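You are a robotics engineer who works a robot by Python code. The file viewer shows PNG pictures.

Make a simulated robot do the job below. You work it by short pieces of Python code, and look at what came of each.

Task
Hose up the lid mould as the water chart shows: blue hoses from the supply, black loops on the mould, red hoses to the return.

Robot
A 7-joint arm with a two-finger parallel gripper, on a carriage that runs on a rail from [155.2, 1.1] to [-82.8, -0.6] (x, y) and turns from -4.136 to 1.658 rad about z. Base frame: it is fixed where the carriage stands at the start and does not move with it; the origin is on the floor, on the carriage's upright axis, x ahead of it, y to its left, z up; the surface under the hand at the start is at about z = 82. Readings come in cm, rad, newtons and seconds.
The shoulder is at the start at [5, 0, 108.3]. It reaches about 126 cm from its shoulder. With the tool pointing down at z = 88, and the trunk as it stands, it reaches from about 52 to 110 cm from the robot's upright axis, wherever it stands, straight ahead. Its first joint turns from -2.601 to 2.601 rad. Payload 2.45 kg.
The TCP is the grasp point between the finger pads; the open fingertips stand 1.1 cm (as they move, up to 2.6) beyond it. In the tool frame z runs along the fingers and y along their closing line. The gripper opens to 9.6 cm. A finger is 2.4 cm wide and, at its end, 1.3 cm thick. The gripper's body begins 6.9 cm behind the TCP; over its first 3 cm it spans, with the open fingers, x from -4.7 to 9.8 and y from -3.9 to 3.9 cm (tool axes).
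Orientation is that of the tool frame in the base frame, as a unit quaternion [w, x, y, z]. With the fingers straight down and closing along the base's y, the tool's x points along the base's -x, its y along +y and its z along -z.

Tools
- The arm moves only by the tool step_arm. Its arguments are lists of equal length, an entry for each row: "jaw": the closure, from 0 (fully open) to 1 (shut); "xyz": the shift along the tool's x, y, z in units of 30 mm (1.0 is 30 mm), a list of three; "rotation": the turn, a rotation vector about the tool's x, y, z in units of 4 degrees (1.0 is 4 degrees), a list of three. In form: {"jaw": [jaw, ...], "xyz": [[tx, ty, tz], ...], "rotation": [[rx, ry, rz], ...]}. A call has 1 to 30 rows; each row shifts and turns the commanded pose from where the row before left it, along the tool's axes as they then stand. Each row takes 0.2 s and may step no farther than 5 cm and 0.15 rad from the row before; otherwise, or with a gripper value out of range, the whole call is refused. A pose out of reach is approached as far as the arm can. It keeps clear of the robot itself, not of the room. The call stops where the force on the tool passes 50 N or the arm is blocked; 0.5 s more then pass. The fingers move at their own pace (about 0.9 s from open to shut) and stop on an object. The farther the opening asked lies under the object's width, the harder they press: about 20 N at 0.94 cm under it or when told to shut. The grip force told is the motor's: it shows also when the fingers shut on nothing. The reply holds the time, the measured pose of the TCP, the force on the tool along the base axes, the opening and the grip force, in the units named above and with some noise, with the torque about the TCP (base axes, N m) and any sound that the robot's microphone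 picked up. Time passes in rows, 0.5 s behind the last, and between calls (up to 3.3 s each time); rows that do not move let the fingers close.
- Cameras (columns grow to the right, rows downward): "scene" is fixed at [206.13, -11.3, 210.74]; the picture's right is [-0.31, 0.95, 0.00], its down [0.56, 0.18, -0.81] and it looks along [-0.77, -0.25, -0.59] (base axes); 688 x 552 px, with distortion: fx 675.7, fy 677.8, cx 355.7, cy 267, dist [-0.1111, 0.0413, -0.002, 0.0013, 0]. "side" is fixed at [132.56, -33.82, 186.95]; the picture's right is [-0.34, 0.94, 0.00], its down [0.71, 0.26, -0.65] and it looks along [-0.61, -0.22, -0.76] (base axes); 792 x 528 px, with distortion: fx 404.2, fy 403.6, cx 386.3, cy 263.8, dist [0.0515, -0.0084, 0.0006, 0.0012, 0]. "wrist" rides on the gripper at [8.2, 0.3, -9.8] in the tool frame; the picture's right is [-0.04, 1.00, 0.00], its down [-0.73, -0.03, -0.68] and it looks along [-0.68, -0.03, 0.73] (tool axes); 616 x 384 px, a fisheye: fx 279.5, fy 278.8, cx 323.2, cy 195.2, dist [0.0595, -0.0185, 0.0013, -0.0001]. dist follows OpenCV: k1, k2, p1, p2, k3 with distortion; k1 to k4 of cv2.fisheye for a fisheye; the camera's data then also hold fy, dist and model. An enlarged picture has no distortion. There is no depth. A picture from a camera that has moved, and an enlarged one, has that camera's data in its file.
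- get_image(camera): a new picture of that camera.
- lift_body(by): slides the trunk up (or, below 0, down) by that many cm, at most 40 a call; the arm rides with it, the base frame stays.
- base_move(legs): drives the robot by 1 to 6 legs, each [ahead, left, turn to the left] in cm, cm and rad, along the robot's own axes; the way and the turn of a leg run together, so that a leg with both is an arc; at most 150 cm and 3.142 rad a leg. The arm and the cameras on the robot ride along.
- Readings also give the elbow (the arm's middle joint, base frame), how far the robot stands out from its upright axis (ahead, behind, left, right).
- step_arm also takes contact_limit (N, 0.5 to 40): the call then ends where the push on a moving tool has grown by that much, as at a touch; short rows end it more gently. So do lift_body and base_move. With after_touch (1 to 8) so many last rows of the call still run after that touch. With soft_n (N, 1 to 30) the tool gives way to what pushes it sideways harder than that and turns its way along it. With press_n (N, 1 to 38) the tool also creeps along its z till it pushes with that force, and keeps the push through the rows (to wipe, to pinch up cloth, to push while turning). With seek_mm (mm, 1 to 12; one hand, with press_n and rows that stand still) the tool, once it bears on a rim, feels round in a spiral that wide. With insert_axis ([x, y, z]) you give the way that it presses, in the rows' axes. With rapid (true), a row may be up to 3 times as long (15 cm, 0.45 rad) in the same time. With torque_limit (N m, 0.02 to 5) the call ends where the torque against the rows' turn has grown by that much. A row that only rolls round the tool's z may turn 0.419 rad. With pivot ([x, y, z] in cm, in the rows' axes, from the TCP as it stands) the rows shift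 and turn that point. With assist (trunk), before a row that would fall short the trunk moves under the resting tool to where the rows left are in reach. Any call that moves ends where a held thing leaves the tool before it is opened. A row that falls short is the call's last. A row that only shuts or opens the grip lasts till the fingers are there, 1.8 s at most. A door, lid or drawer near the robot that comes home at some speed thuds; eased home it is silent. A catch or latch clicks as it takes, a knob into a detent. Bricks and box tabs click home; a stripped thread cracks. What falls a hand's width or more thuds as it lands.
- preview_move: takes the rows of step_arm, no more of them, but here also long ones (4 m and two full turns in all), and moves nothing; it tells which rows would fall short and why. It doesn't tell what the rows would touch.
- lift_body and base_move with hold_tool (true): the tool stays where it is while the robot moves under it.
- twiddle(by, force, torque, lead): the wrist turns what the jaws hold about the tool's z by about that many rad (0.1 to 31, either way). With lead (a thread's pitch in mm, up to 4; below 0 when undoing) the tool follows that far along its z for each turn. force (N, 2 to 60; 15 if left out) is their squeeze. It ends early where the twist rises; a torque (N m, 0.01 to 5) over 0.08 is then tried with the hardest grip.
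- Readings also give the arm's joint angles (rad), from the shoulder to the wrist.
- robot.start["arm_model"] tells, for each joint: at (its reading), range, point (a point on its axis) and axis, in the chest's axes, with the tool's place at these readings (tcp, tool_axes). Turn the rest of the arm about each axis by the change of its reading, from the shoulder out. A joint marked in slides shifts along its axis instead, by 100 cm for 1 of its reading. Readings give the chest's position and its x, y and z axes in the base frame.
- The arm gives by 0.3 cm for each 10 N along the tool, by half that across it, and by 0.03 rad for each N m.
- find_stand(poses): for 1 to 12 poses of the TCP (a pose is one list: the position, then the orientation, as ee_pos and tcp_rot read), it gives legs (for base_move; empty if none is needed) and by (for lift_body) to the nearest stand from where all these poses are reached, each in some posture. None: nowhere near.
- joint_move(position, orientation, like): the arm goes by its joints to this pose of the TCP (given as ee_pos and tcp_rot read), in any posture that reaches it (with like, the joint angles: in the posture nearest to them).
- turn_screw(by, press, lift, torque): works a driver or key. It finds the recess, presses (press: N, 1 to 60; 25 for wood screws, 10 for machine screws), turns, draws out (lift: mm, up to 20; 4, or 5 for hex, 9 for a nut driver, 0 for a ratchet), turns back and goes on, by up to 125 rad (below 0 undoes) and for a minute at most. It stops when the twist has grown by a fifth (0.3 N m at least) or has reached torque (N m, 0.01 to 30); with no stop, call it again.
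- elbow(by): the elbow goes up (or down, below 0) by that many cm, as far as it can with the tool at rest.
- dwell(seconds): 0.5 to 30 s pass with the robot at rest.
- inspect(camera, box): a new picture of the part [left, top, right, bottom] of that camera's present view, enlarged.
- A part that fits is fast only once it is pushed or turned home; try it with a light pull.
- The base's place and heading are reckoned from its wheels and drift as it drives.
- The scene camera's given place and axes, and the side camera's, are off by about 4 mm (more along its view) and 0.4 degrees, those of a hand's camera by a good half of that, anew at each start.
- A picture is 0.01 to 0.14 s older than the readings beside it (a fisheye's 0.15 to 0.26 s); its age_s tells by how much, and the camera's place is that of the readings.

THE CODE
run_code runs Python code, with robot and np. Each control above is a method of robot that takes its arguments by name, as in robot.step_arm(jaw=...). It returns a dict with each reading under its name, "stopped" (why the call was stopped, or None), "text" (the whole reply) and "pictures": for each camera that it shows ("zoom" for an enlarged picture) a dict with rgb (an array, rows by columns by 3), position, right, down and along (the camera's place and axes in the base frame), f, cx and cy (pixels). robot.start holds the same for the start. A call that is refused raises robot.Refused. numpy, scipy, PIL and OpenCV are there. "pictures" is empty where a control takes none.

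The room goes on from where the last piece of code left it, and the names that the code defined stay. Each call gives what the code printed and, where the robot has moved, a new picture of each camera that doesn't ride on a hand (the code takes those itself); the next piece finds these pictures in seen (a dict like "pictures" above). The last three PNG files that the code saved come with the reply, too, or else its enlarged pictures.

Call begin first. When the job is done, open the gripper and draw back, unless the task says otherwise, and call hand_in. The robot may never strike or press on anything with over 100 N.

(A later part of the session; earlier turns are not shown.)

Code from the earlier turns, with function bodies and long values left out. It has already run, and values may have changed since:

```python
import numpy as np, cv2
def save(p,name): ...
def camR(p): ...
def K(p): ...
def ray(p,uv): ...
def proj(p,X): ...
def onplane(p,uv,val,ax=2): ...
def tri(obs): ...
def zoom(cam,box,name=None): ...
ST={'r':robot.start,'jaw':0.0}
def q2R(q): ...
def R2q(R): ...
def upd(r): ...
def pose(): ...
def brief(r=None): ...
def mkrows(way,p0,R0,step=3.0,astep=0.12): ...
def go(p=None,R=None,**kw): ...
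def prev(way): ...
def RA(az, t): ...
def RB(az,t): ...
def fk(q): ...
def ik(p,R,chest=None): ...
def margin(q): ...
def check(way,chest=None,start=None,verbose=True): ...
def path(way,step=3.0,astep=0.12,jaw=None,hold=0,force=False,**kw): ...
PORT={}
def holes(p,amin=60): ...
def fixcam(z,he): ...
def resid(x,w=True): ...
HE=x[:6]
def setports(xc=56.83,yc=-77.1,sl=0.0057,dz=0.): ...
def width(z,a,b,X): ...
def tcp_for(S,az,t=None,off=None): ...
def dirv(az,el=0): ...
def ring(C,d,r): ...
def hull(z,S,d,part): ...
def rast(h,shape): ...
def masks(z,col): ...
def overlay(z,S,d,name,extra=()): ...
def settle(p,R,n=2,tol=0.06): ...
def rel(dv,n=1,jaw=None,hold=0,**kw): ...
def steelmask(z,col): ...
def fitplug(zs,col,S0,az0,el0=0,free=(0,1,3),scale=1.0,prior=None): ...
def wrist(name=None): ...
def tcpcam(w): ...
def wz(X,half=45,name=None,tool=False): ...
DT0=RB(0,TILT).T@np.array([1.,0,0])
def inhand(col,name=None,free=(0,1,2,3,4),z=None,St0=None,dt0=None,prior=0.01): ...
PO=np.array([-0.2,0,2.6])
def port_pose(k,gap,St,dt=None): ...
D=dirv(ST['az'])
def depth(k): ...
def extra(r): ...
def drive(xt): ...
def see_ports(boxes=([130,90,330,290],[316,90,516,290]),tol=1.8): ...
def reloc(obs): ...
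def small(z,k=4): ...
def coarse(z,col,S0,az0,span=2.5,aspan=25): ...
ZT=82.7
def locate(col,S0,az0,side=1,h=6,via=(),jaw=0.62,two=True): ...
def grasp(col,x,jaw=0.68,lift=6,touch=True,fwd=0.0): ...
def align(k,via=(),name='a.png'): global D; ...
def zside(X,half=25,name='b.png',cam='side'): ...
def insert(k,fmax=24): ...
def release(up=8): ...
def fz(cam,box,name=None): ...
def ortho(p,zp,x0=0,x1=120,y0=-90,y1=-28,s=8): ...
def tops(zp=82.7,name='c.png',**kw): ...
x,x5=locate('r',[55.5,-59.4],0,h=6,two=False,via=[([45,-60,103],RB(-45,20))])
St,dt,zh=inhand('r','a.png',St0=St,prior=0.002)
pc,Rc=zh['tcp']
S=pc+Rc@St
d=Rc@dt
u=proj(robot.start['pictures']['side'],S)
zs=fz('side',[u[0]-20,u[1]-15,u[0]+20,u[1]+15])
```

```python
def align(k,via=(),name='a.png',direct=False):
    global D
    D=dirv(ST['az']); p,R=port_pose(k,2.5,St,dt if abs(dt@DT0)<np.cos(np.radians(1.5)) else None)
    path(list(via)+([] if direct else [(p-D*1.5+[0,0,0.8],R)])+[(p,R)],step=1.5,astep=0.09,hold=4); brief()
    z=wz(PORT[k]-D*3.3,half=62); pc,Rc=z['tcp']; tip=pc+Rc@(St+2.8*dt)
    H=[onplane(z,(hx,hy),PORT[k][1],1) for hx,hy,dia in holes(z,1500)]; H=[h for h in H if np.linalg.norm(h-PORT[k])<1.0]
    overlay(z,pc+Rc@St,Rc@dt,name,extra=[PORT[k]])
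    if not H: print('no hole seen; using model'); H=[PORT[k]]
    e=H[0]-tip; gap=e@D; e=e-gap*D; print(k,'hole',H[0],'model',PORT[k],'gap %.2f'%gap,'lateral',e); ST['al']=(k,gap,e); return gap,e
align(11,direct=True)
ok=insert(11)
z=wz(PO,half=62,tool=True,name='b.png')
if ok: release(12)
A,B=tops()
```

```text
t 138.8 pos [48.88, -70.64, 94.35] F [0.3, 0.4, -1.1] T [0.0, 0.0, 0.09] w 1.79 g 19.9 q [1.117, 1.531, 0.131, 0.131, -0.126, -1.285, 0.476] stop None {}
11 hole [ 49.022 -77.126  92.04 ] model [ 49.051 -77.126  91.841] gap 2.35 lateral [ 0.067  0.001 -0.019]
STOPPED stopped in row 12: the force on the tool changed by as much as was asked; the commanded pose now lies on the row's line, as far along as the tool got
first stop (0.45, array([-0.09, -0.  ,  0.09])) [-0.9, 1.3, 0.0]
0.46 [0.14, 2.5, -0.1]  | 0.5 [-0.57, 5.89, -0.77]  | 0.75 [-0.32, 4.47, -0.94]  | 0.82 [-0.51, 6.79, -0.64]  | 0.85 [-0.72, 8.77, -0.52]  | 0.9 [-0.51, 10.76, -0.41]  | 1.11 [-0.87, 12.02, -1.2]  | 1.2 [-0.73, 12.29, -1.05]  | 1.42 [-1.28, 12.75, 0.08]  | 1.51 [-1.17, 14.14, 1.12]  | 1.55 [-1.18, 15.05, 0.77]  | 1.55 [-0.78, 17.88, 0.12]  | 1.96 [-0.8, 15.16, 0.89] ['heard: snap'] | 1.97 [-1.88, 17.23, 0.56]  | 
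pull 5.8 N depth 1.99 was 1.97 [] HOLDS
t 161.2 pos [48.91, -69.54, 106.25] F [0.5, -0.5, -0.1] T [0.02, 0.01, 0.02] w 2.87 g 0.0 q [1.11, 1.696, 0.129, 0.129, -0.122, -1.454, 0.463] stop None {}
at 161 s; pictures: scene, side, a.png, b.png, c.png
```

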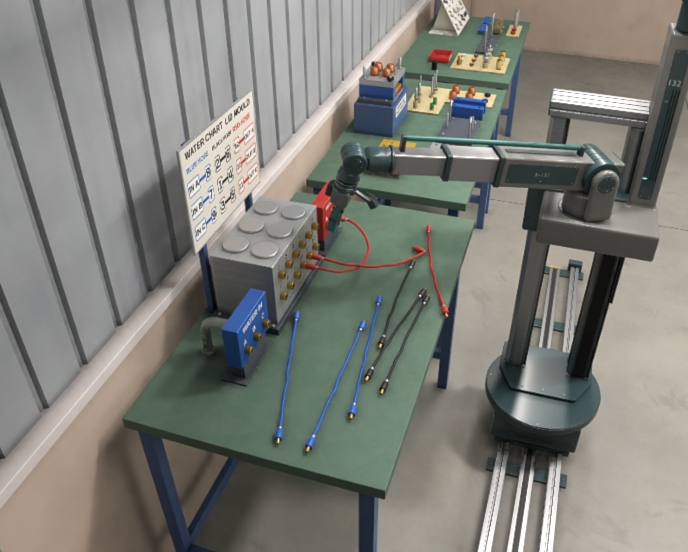

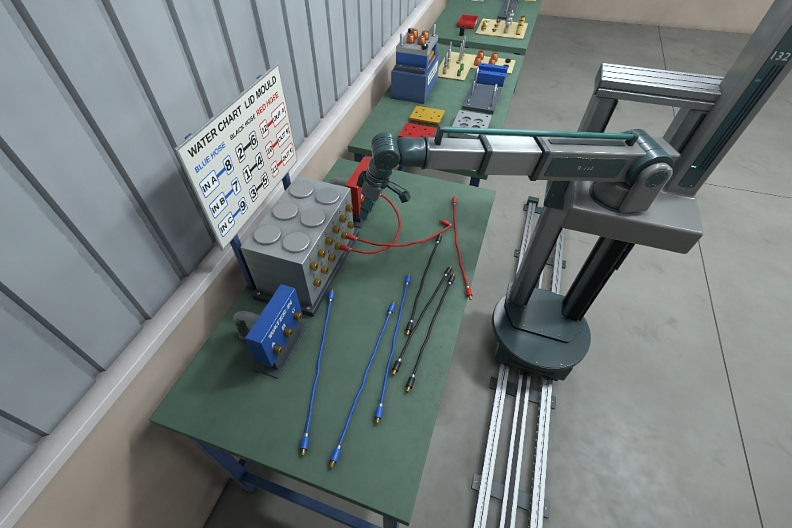

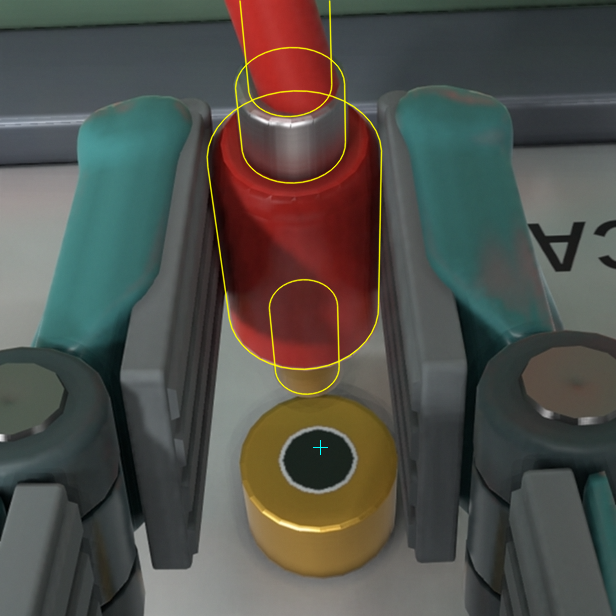

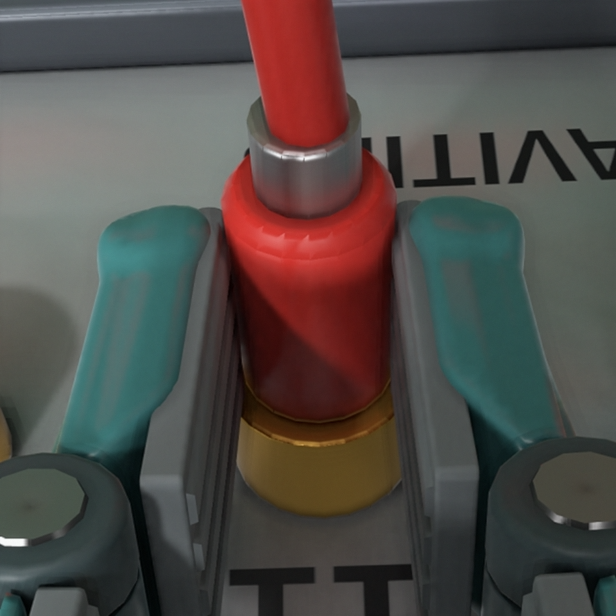

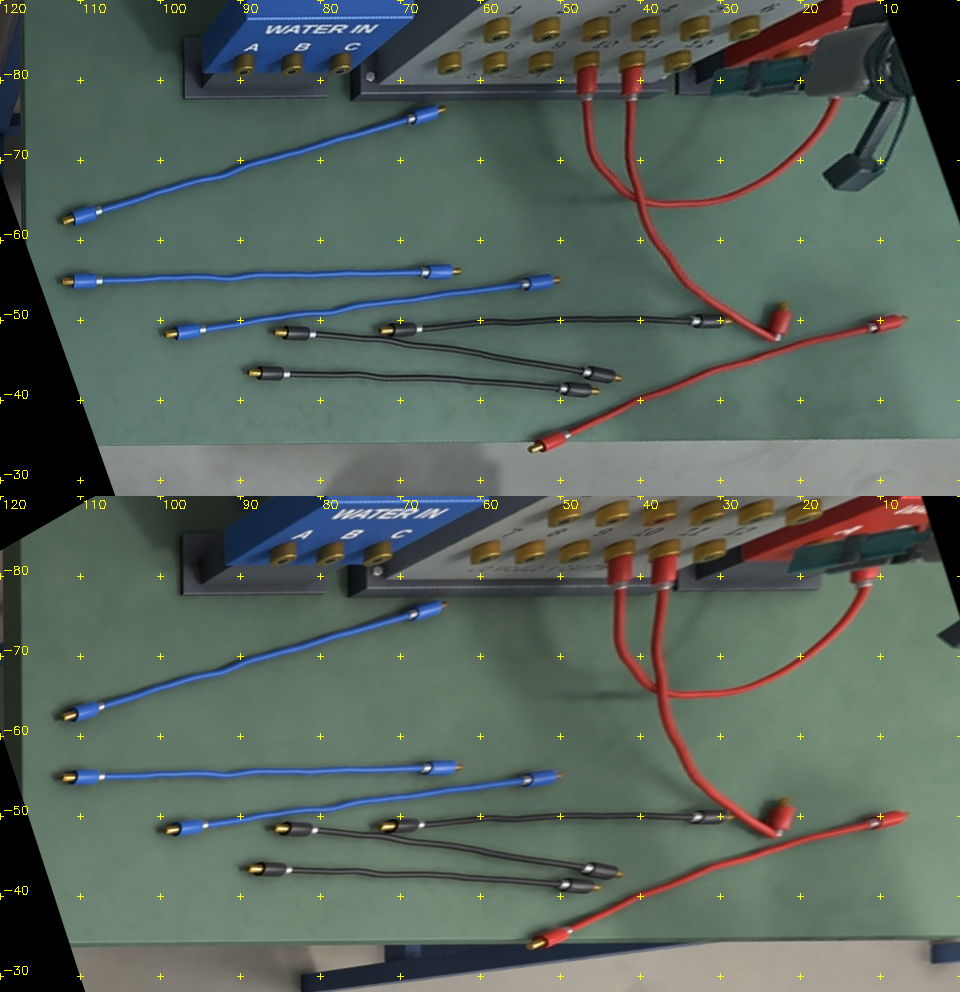

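```python
ims=[]
for i in range(3):
    a=zside([24,-49,83],22,None); b=zside([24,-49,83],22,None,'scene'); ims.append(np.vstack([cv2.resize(a['rgb'],(396,262)),cv2.resize(b['rgb'],(396,315))])); r=upd(robot.dwell(seconds=0.7)); print(extra(r))
save(np.hstack(ims),'a.png'); zside(PORT[11]+[0,3,0],20,'b.png');
```

```text
[]
[]
[]
at 163 s; pictures: scene, side, a.png, b.png
```

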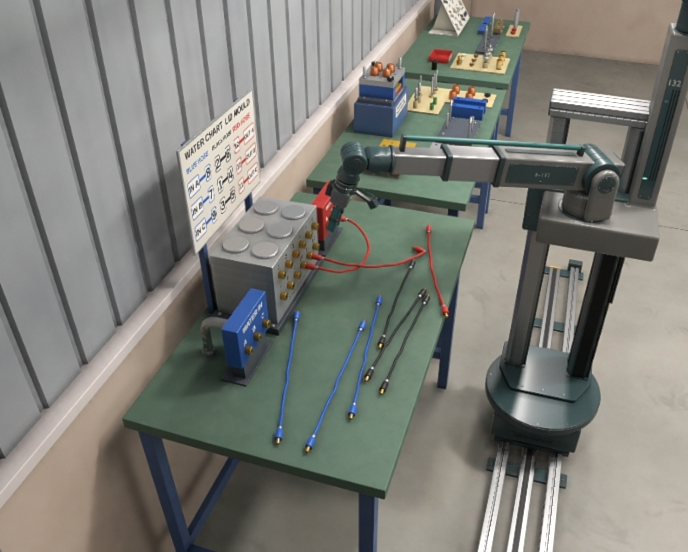

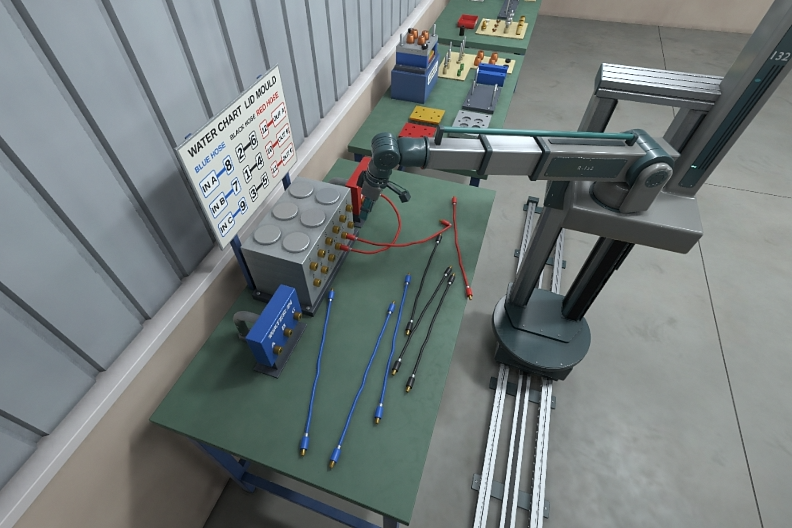

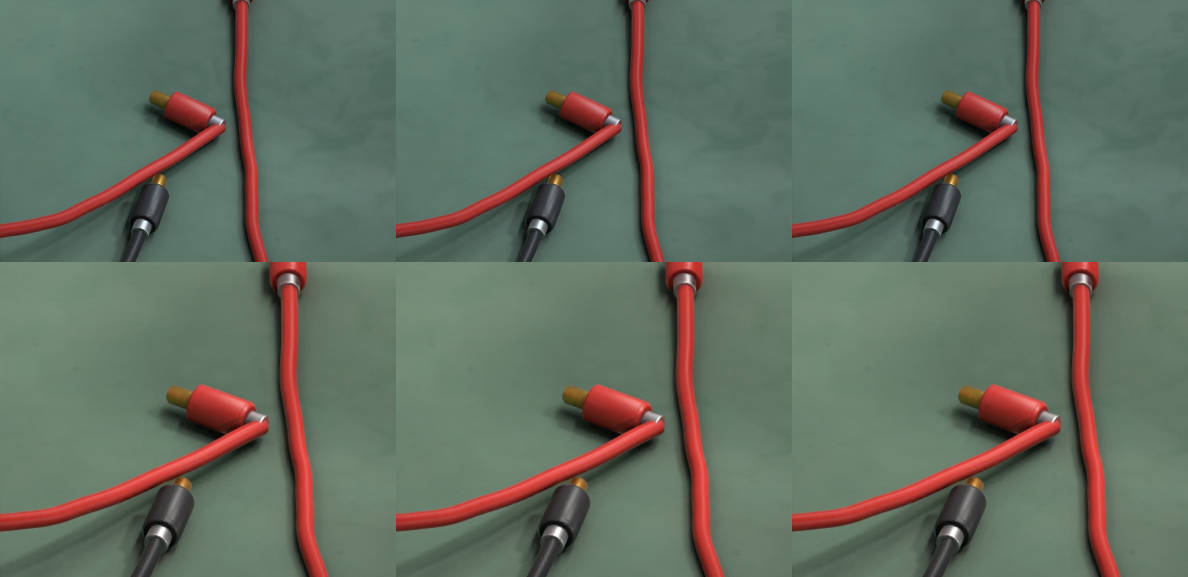

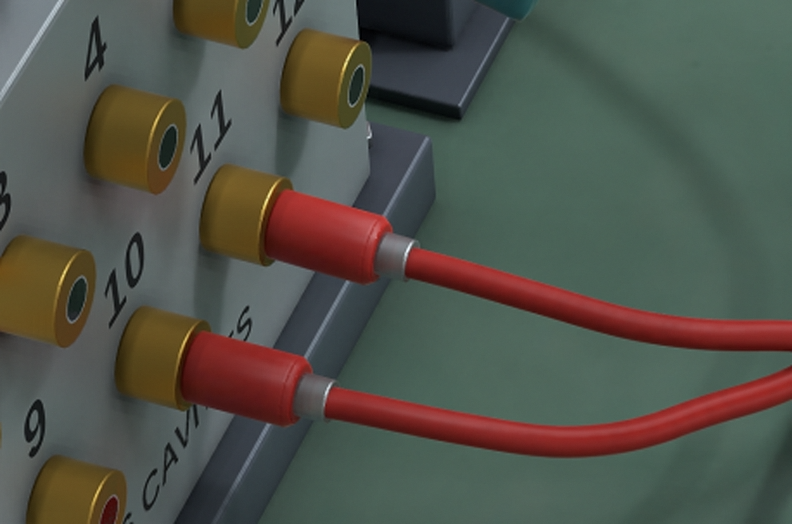

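```python
drive(-10)
p,R=tcp_for([22.5,-50,ZT+9],-130); path([([26,-58,104],RB(-110,20)),(p,R)],hold=4); brief()
za=wz([22.5,-50,83],half=60,name='a.png')
p,R=tcp_for([22.5,-50,ZT+8],-80); path([(p,R)],hold=4); brief()
zb2=wz([22.5,-50,83],half=60,name='b.png')
x,c=fitplug([za,zb2],'r',[22.6,-50,83],-100,10,free=(0,1,2,3,4)); print(x,c)
save(np.hstack([overlay(z_,x[:3],dirv(x[3],x[4]),None) for z_ in (za,zb2)]),'c.png')
```

```text
[-9.91, 0.4, 0.009] [-9.96, -0.03, 118.12] None []
t 168.0 pos [23.16, -49.19, 94.09] F [0.4, -0.7, -0.1] T [-0.01, 0.01, 0.01] w 2.87 g 0.0 q [0.927, 1.503, 0.044, 0.044, -0.346, -1.428, 1.379] stop None {}
t 170.5 pos [22.4, -48.8, 92.97] F [-0.1, 0.6, 0.3] T [0.02, -0.02, 0.02] w 2.87 g 0.0 q [1.016, 1.475, 0.017, 0.017, -0.14, -1.157, 0.422] stop None {}
[  22.654  -49.455   82.753 -105.807   -0.136] -16.81127219453895
at 171 s; pictures: scene, side, a.png, b.png, c.png
```

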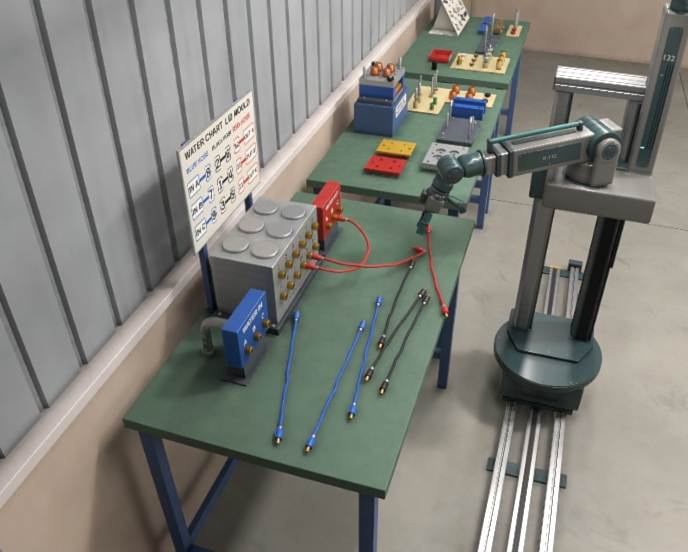

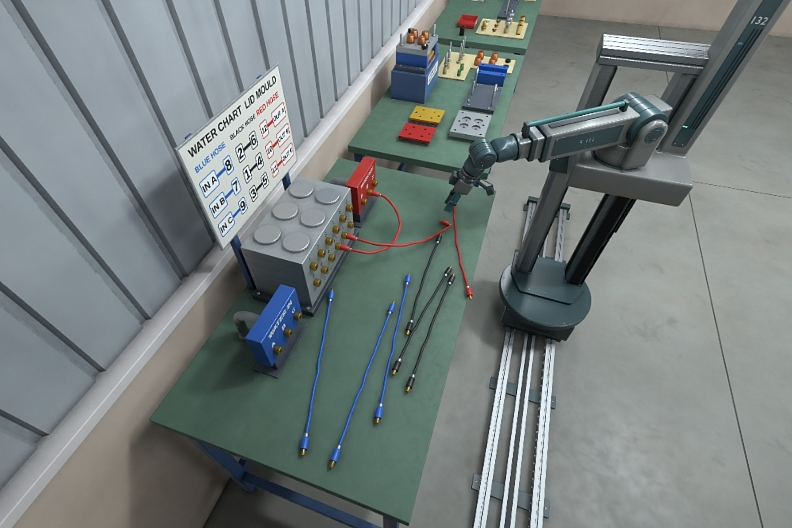

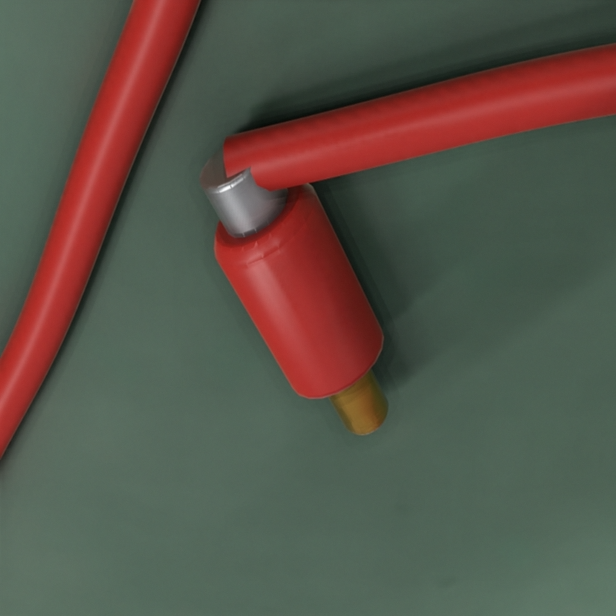

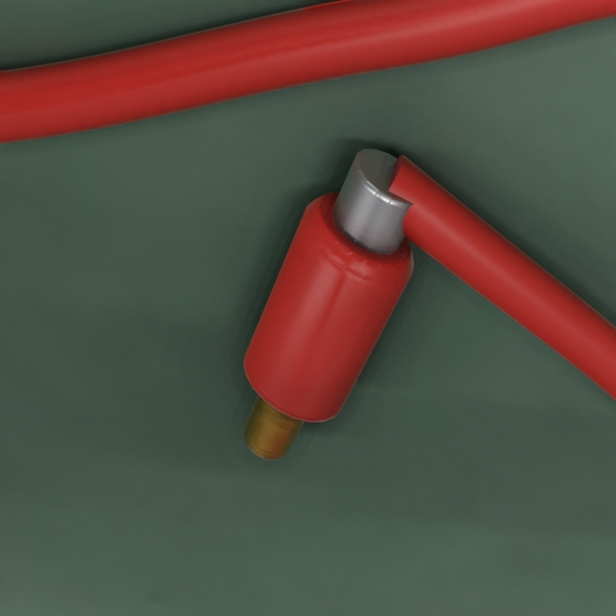

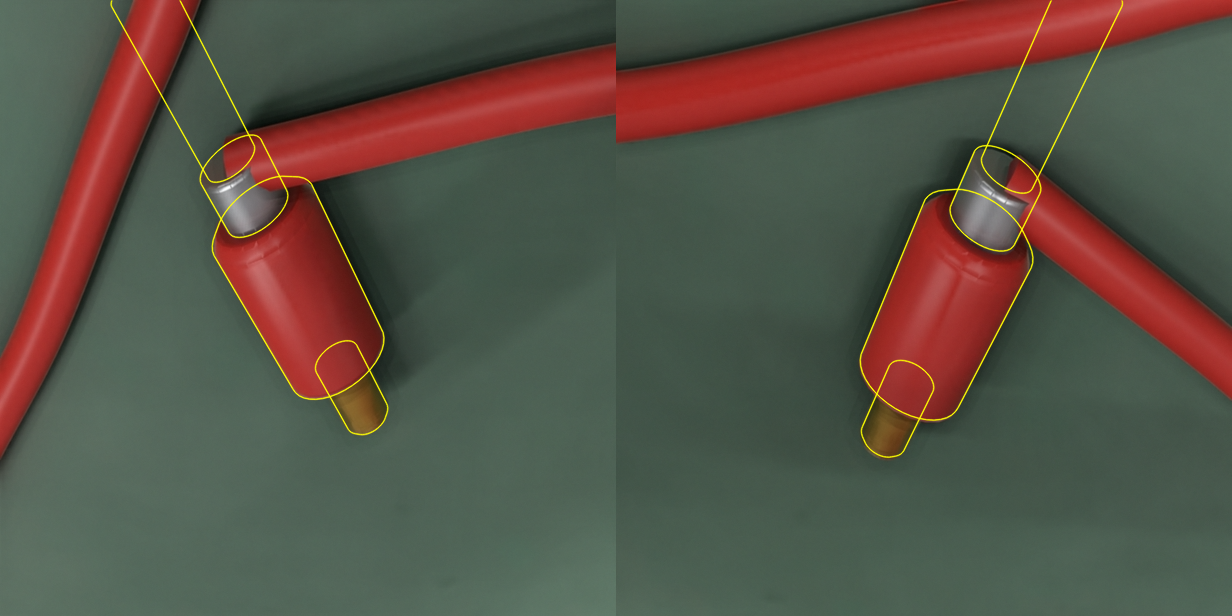

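```python
def wfull():
    w=wrist(); return fixcam(w,HE)
def colmask(p,col):
    im=p['rgb'].astype(float); R,G,B=im[...,0],im[...,1],im[...,2]
    if col=='r': return (R>1.45*G)&(R>1.35*B)&((G-B)<0.3*G+5)
    if col=='b': return (B>1.4*R)&(B>1.2*G)
    return (np.maximum(np.maximum(R,G),B)<110)&(G-R<0.14*G)&(B>0.9*G)
def carve(views,col,lo,hi,s=0.25,need=None):
    g=np.stack(np.meshgrid(*[np.arange(a,b,s) for a,b in zip(lo,hi)],indexing='ij'),-1).reshape(-1,3); miss=np.zeros(len(g),int); allow=0 if need is None else len(views)-need
    for v in views:
        m=colmask(v,col); uv=np.round(proj(v,g)).astype(int).reshape(-1,2); ok=(uv[:,0]>=0)&(uv[:,0]<m.shape[1])&(uv[:,1]>=0)&(uv[:,1]<m.shape[0])
        hit=np.zeros(len(g),bool); hit[ok]=m[uv[ok,1],uv[ok,0]]; miss+=~hit; keep=miss<=allow; g,miss=g[keep],miss[keep]
        if not len(g): break
    return g
V=[]
for S,az in [([33,-53,94],-30),([38,-50,96],-85)]:
    p,R=tcp_for(S,az,12); path([(p,R)],hold=4); V.append(wfull())
save(np.vstack([v['rgb'] for v in V]),'a.png')
A=fz('side',[380,190,470,280]); 
g=carve(V,'r',[24,-60,82],[48,-46,92])
for x0 in range(25,47,2):
    m=np.abs(g[:,0]-x0)<0.3
    if m.any(): print(x0,g[m].mean(0),g[m].std(0),m.sum())
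```

```text
29 [ 29.181 -50.569  83.581] [0.112 0.29  0.641] 40
31 [ 31.006 -51.409  83.817] [0.203 0.304 0.715] 82
33 [ 33.017 -52.372  84.253] [0.199 0.285 0.623] 74
35 [ 34.986 -53.423  84.722] [0.201 0.277 0.617] 71
37 [ 36.997 -54.658  85.353] [0.205 0.306 0.546] 73
39 [ 39.022 -56.832  86.905] [0.204 1.201 1.887] 92
41 [ 40.915 -58.237  88.209] [0.163 0.636 2.126] 79
at 176 s; pictures: scene, side, a.png
```

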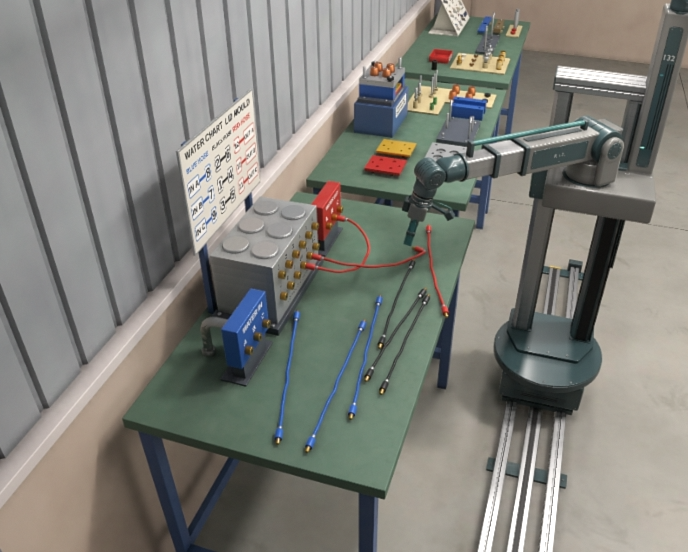

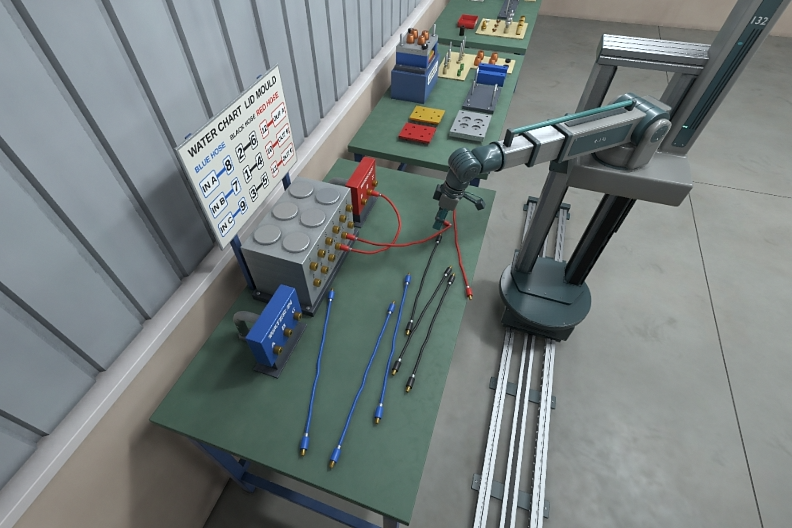

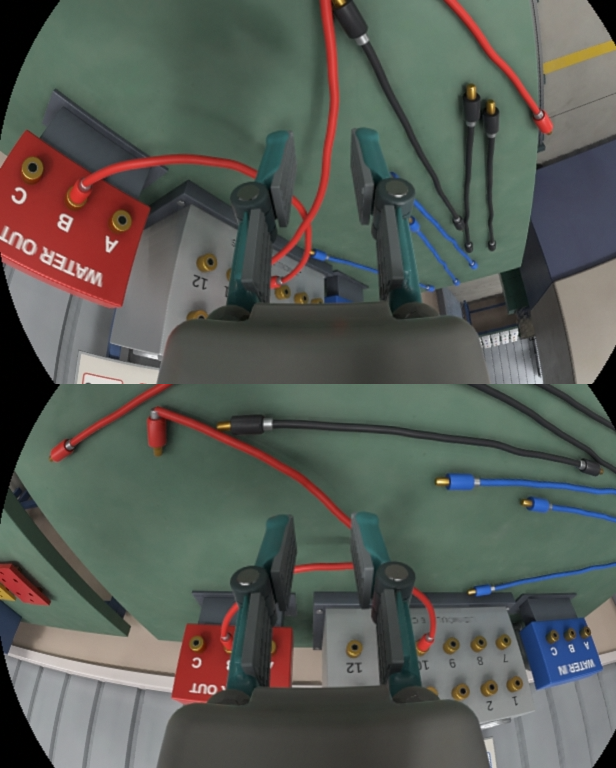

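```python
R=RB(-31,12); P=np.array([36.0,-54.0,85.0])-R@np.array([0,0,1.6])
path([(P+[0,0,6],R),(P,R)],step=1.5,jaw=0.74,hold=2); brief(); w=wrist('a.png')
r=rel([0,0,0],jaw=0.965,hold=3); brief(); 
r=rel([0,0,6],n=6,hold=6); brief(); print(extra(r))
zside([28,-51,86],35,'b.png'); zside([28,-51,86],35,'c.png','scene');
```

```text
t 178.5 pos [35.7, -53.92, 86.39] F [0.2, -1.2, -0.1] T [-0.02, -0.01, -0.02] w 2.47 g 0.0 q [0.955, 1.407, 0.091, 0.091, 0.089, -1.215, -0.44] stop None {}
t 179.8 pos [35.7, -53.92, 86.39] F [0.5, 0.2, 0.8] T [0.01, 0.02, 0.0] w 0.71 g 8.0 q [0.955, 1.407, 0.091, 0.091, 0.089, -1.215, -0.44] stop None {}
t 182.3 pos [35.62, -53.86, 92.38] F [-1.0, 0.7, 0.0] T [-0.02, 0.04, -0.02] w 0.71 g 7.8 q [0.956, 1.501, 0.087, 0.087, 0.086, -1.307, -0.431] stop None {}
[]
at 182 s; pictures: scene, side, a.png, b.png, c.png
```

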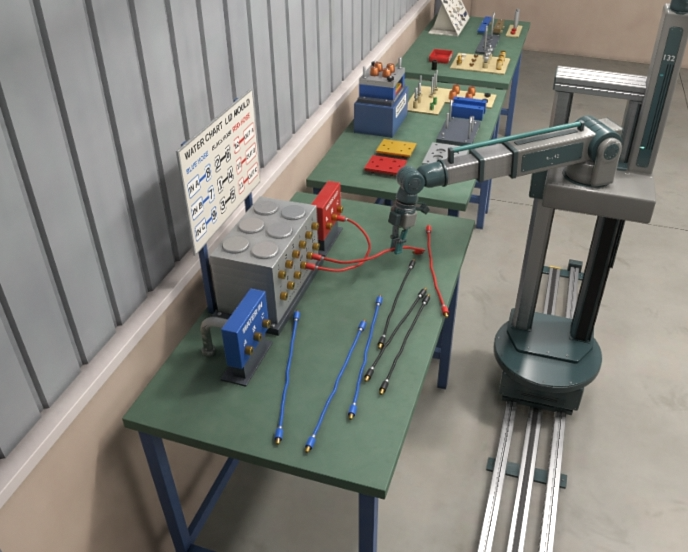

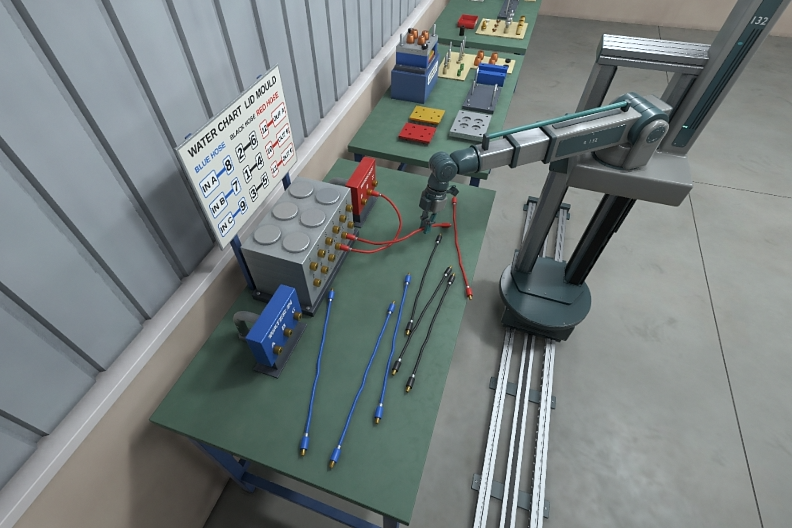

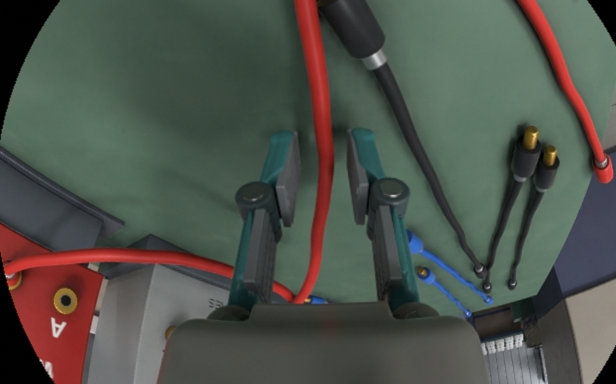

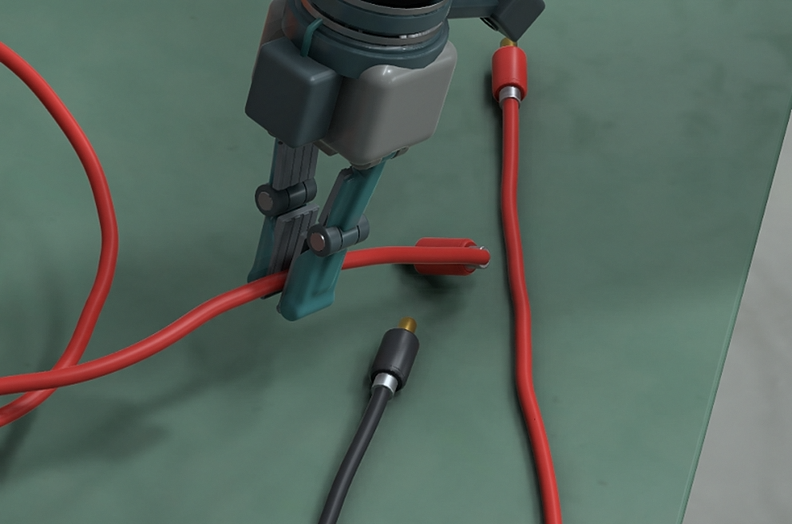

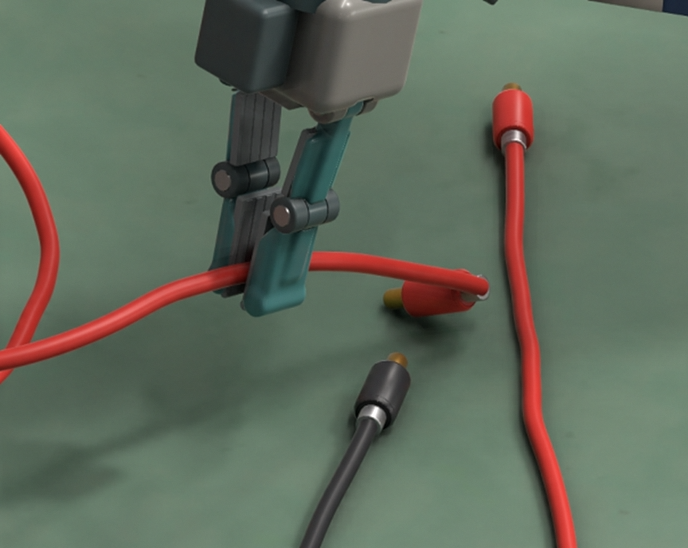

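```python
r=rel([0,-1.5,4],n=4,hold=8); brief(); print(extra(r))
zside([28,-51,88],35,'b.png'); zside([28,-51,88],35,'c.png','scene');
```

```text
t 184.8 pos [35.56, -55.39, 96.53] F [0.2, -0.2, 0.9] T [0.0, -0.01, 0.03] w 0.71 g 7.6 q [0.97, 1.564, 0.093, 0.093, 0.087, -1.374, -0.442] stop None {}
[]
at 186 s; pictures: scene, side, b.png, c.png
```

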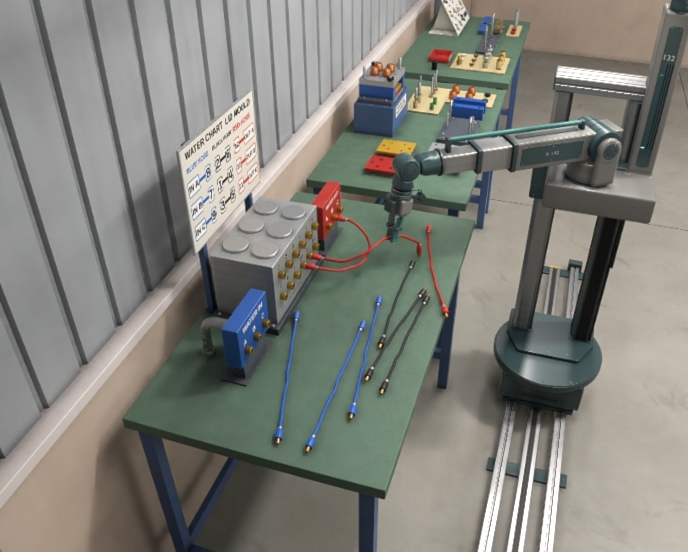

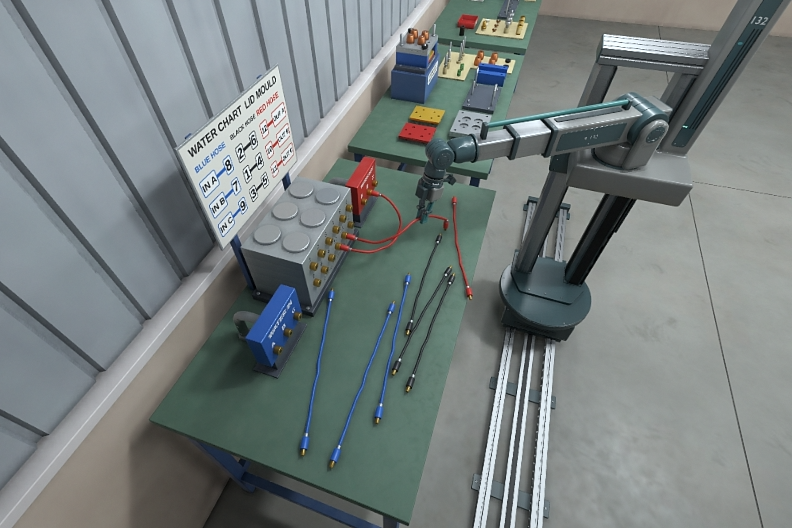

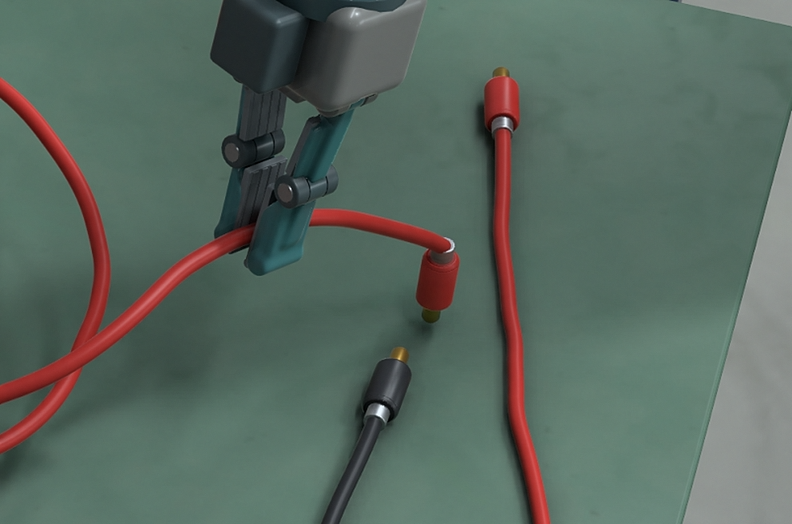

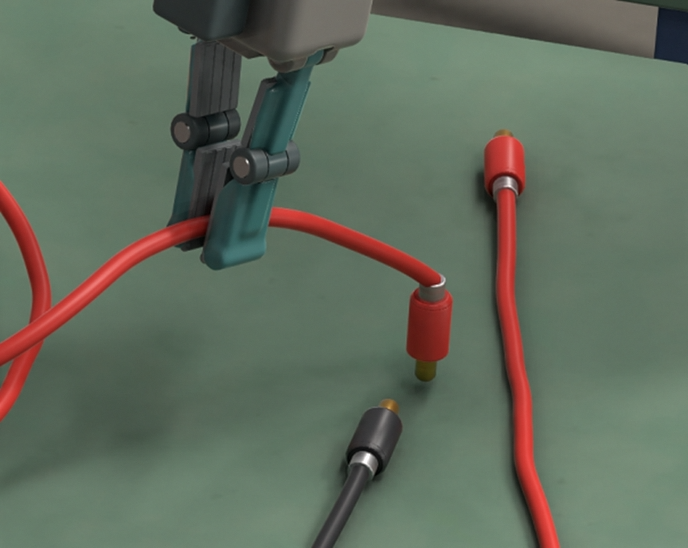

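```python
p0,R0=pose(); R=RB(-6,12)
path([([34.5,-60,97],R)],step=1,astep=0.06,hold=8); brief()
path([([34.8,-59.7,95],R),([35.8,-56.2,88],R),([35.8,-56,86.5],R)],step=0.8,hold=3); brief()
zside([26,-55,84],35,'a.png')
r=rel([0,0,0],jaw=0.74,hold=3); r=rel([0,0,9],n=5,hold=8)
zside([26,-55,84],35,'b.png'); A,B=tops(x1=70)
```

```text
t 189.0 pos [34.54, -59.95, 97.0] F [-0.9, 0.8, -0.1] T [0.01, -0.03, 0.05] w 0.71 g 7.5 q [1.044, 1.571, 0.115, 0.115, 0.171, -1.445, -0.946] stop None {}
t 192.7 pos [35.96, -55.91, 86.47] F [-0.4, 0.5, 0.0] T [0.0, 0.01, -0.02] w 0.71 g 7.5 q [0.995, 1.414, 0.106, 0.106, 0.169, -1.281, -0.916] stop None {}
at 197 s; pictures: scene, side, a.png, b.png, c.png
```

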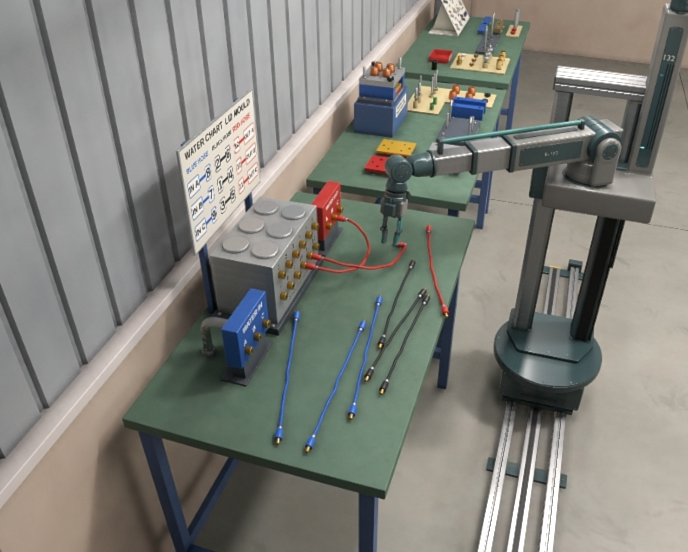

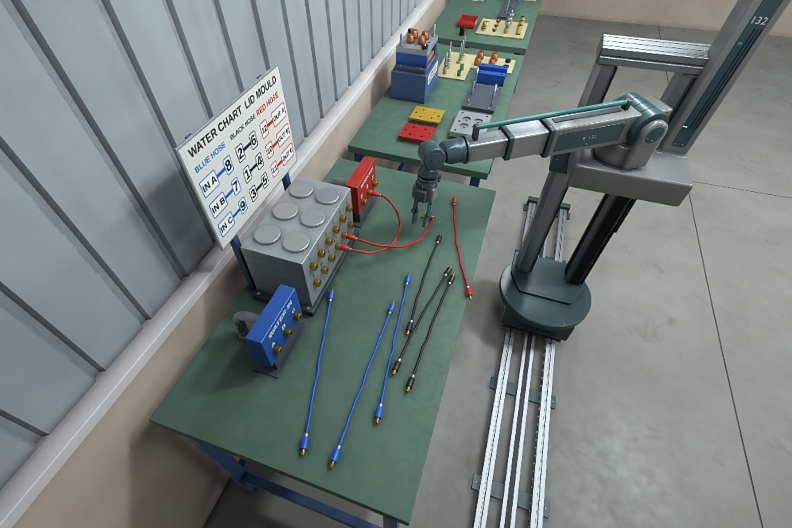

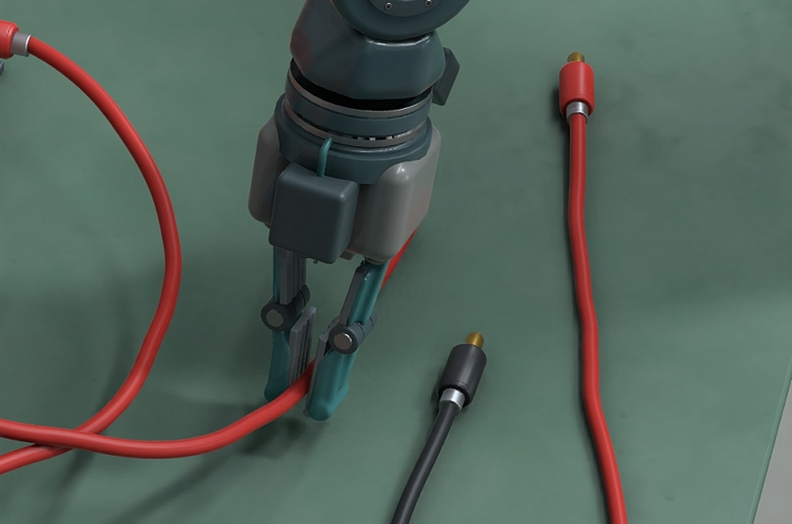

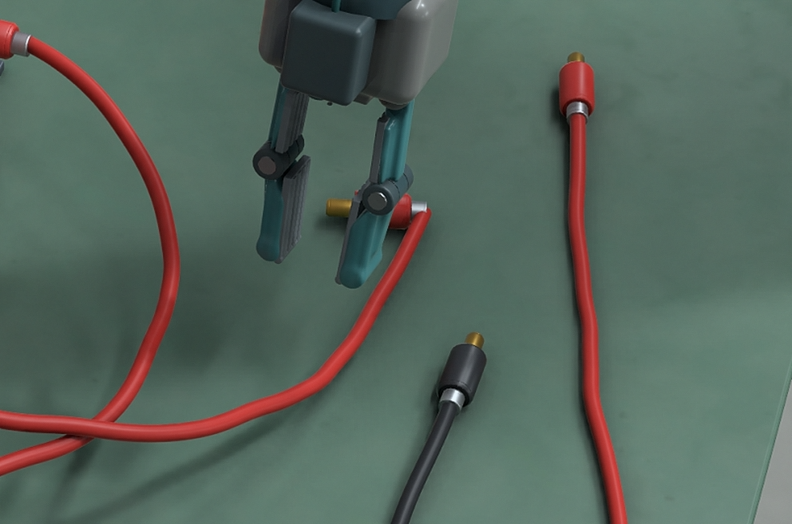

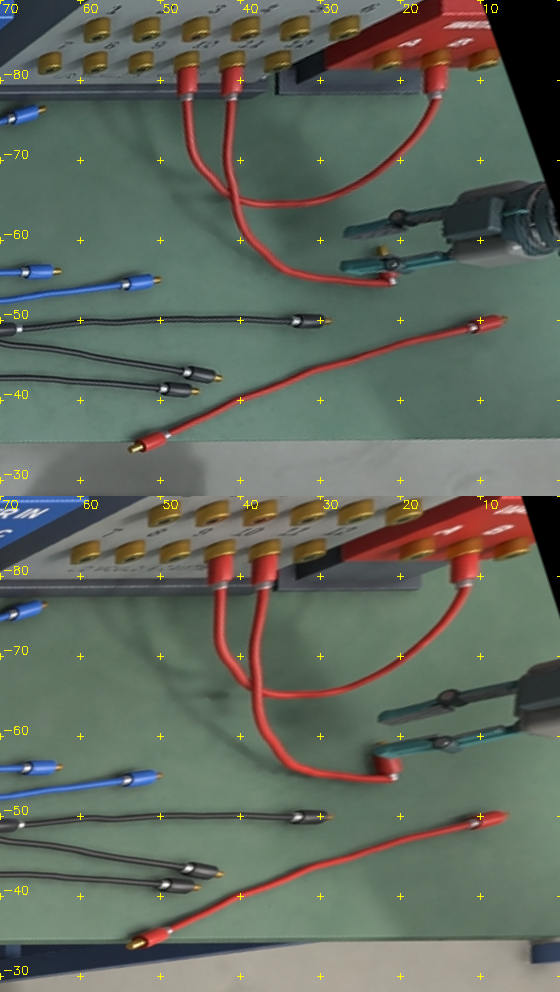

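```python
p,R=tcp_for([21.8,-56.8,ZT+6],-85); path([([28,-56,98],RB(-50,15)),(p,R)],hold=4)
z=wz([21.8,-56.8,ZT],half=55); S0,az0=coarse(z,'r',[21.8,-56.8,ZT],-73,span=1.5); x,c=fitplug([z],'r',S0,az0); print(x); overlay(z,x[:3],dirv(x[3]),'b.png')
piv=x[:3]-2.2*dirv(x[3]); azn=-118; Sn=piv+2.3*dirv(azn)+np.array([0.4,-0.2,0]); print(piv,Sn)
p,R=tcp_for(Sn,azn); go(p+[0,0,5],R,jaw=0.36,hold=2); go(p+[0,0,0.3],R,step=1,hold=1,contact_limit=4); brief()
for j in(0.5,0.62,0.72,0.79): rel([0,0,0],jaw=j,hold=0)
brief(); rel([0,0,0],jaw=0.68); rel([0,0,6],n=3,hold=4)
z=wz(Sn,half=55); x,c=fitplug([z],'r',Sn,azn); print(x); overlay(z,x[:3],dirv(x[3]),'a.png');
```

```text
[ 21.643 -56.568  82.7   -75.54    0.   ]
[ 21.094 -54.438  82.7  ] [ 20.414 -56.668  82.7  ]
t 204.3 pos [21.03, -55.64, 85.41] F [-0.8, -1.0, 0.2] T [0.02, 0.0, 0.02] w 6.12 g 0.0 q [1.038, 1.36, 0.063, 0.063, -0.312, -1.189, 1.115] stop None {}
t 207.2 pos [21.02, -55.64, 85.41] F [-0.8, -0.7, 0.1] T [0.0, 0.02, 0.03] w 2.09 g 0.7 q [1.038, 1.36, 0.063, 0.063, -0.312, -1.189, 1.114] stop None {}
[  21.031  -55.257   82.7   -101.306    0.   ]
at 210 s; pictures: scene, side, b.png, a.png
```

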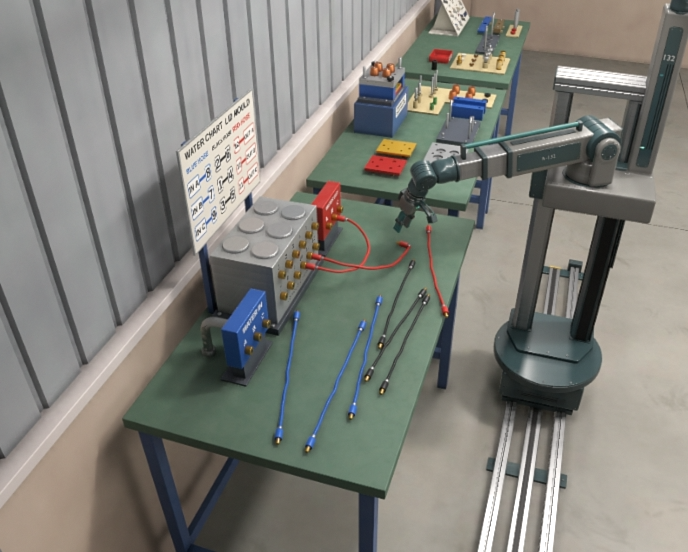

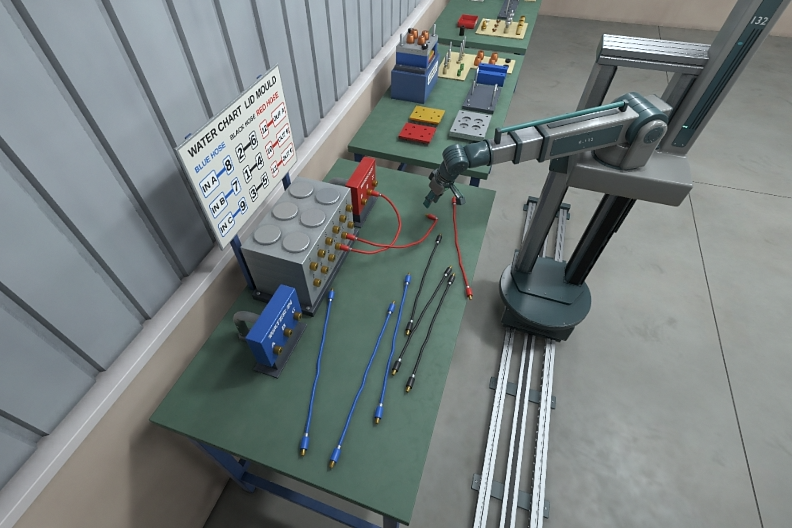

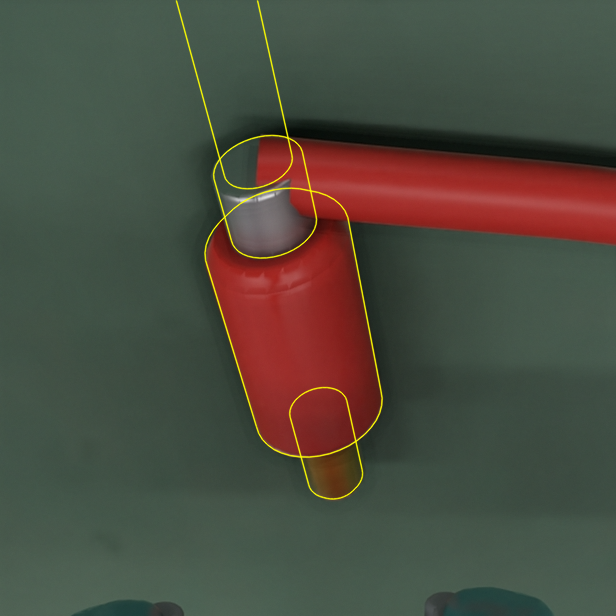

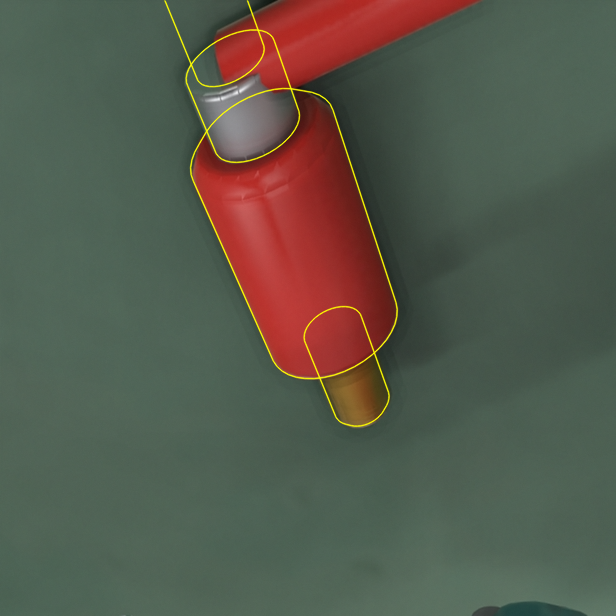

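```python
TILT=16; PO=np.array([0,0,2.8])+RB(0,TILT).T@np.array([0.15,0,0.54]); DT0=RB(0,TILT).T@np.array([1.,0,0]); print(PO)
def grasp(col,x,jaw=0.70,lift=6,fwd=0.0):
    S=np.array(x[:3])+dirv(x[3])*fwd; p,R=tcp_for(S,x[3])
    go(p+[0,0,3],R,jaw=jaw,hold=1); go(p+[0,0,1.0],R,step=1,hold=2)
    r=rel([0,0,-1.6],n=12,contact_limit=3); zt=pose()[0][2]; print('touch z',zt,'plan',p[2].round(2),r['contact_force'])
    if zt>85.3: raise RuntimeError('touched high')
    rel([0,0,0.05],hold=1); r=rel([0,0,0],jaw=1.0,hold=3); print('grip',r['gripper_width'],r['grasp_force'],r['mean force'],extra(r))
    if not 1.6<r['gripper_width']<1.9: raise RuntimeError('odd grip')
    r=rel([0,0,lift],n=max(2,int(lift/1.5)),hold=3); print('lifted',r['gripper_width'],r['mean force'],extra(r))
    return inhand(col,'b.png')[:2]
x,_=locate('r',x[:2],x[3],h=5,two=False,jaw=0.70)
St,dt=grasp('r',x,lift=4)
```

```text
[-0.293  0.     2.322]
flat [  21.161  -55.355   82.7   -101.404    0.   ] -5.49
STOPPED stopped in row 10: the force on the tool changed by as much as was asked; the commanded pose now lies on the row's line, as far along as the tool got
touch z 84.9 plan 84.85 [0.6, 0.2, -0.6]
grip 1.76 20.9 [-0.34, -0.05, 0.28] []
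lifted 1.76 [-0.05, 0.49, -0.11] []
in hand: S [-0.07   0.039  2.354] tilt 13.9 yaw -1.5 cost -3.99
at 218 s; pictures: scene, side, a.png, b.png
```

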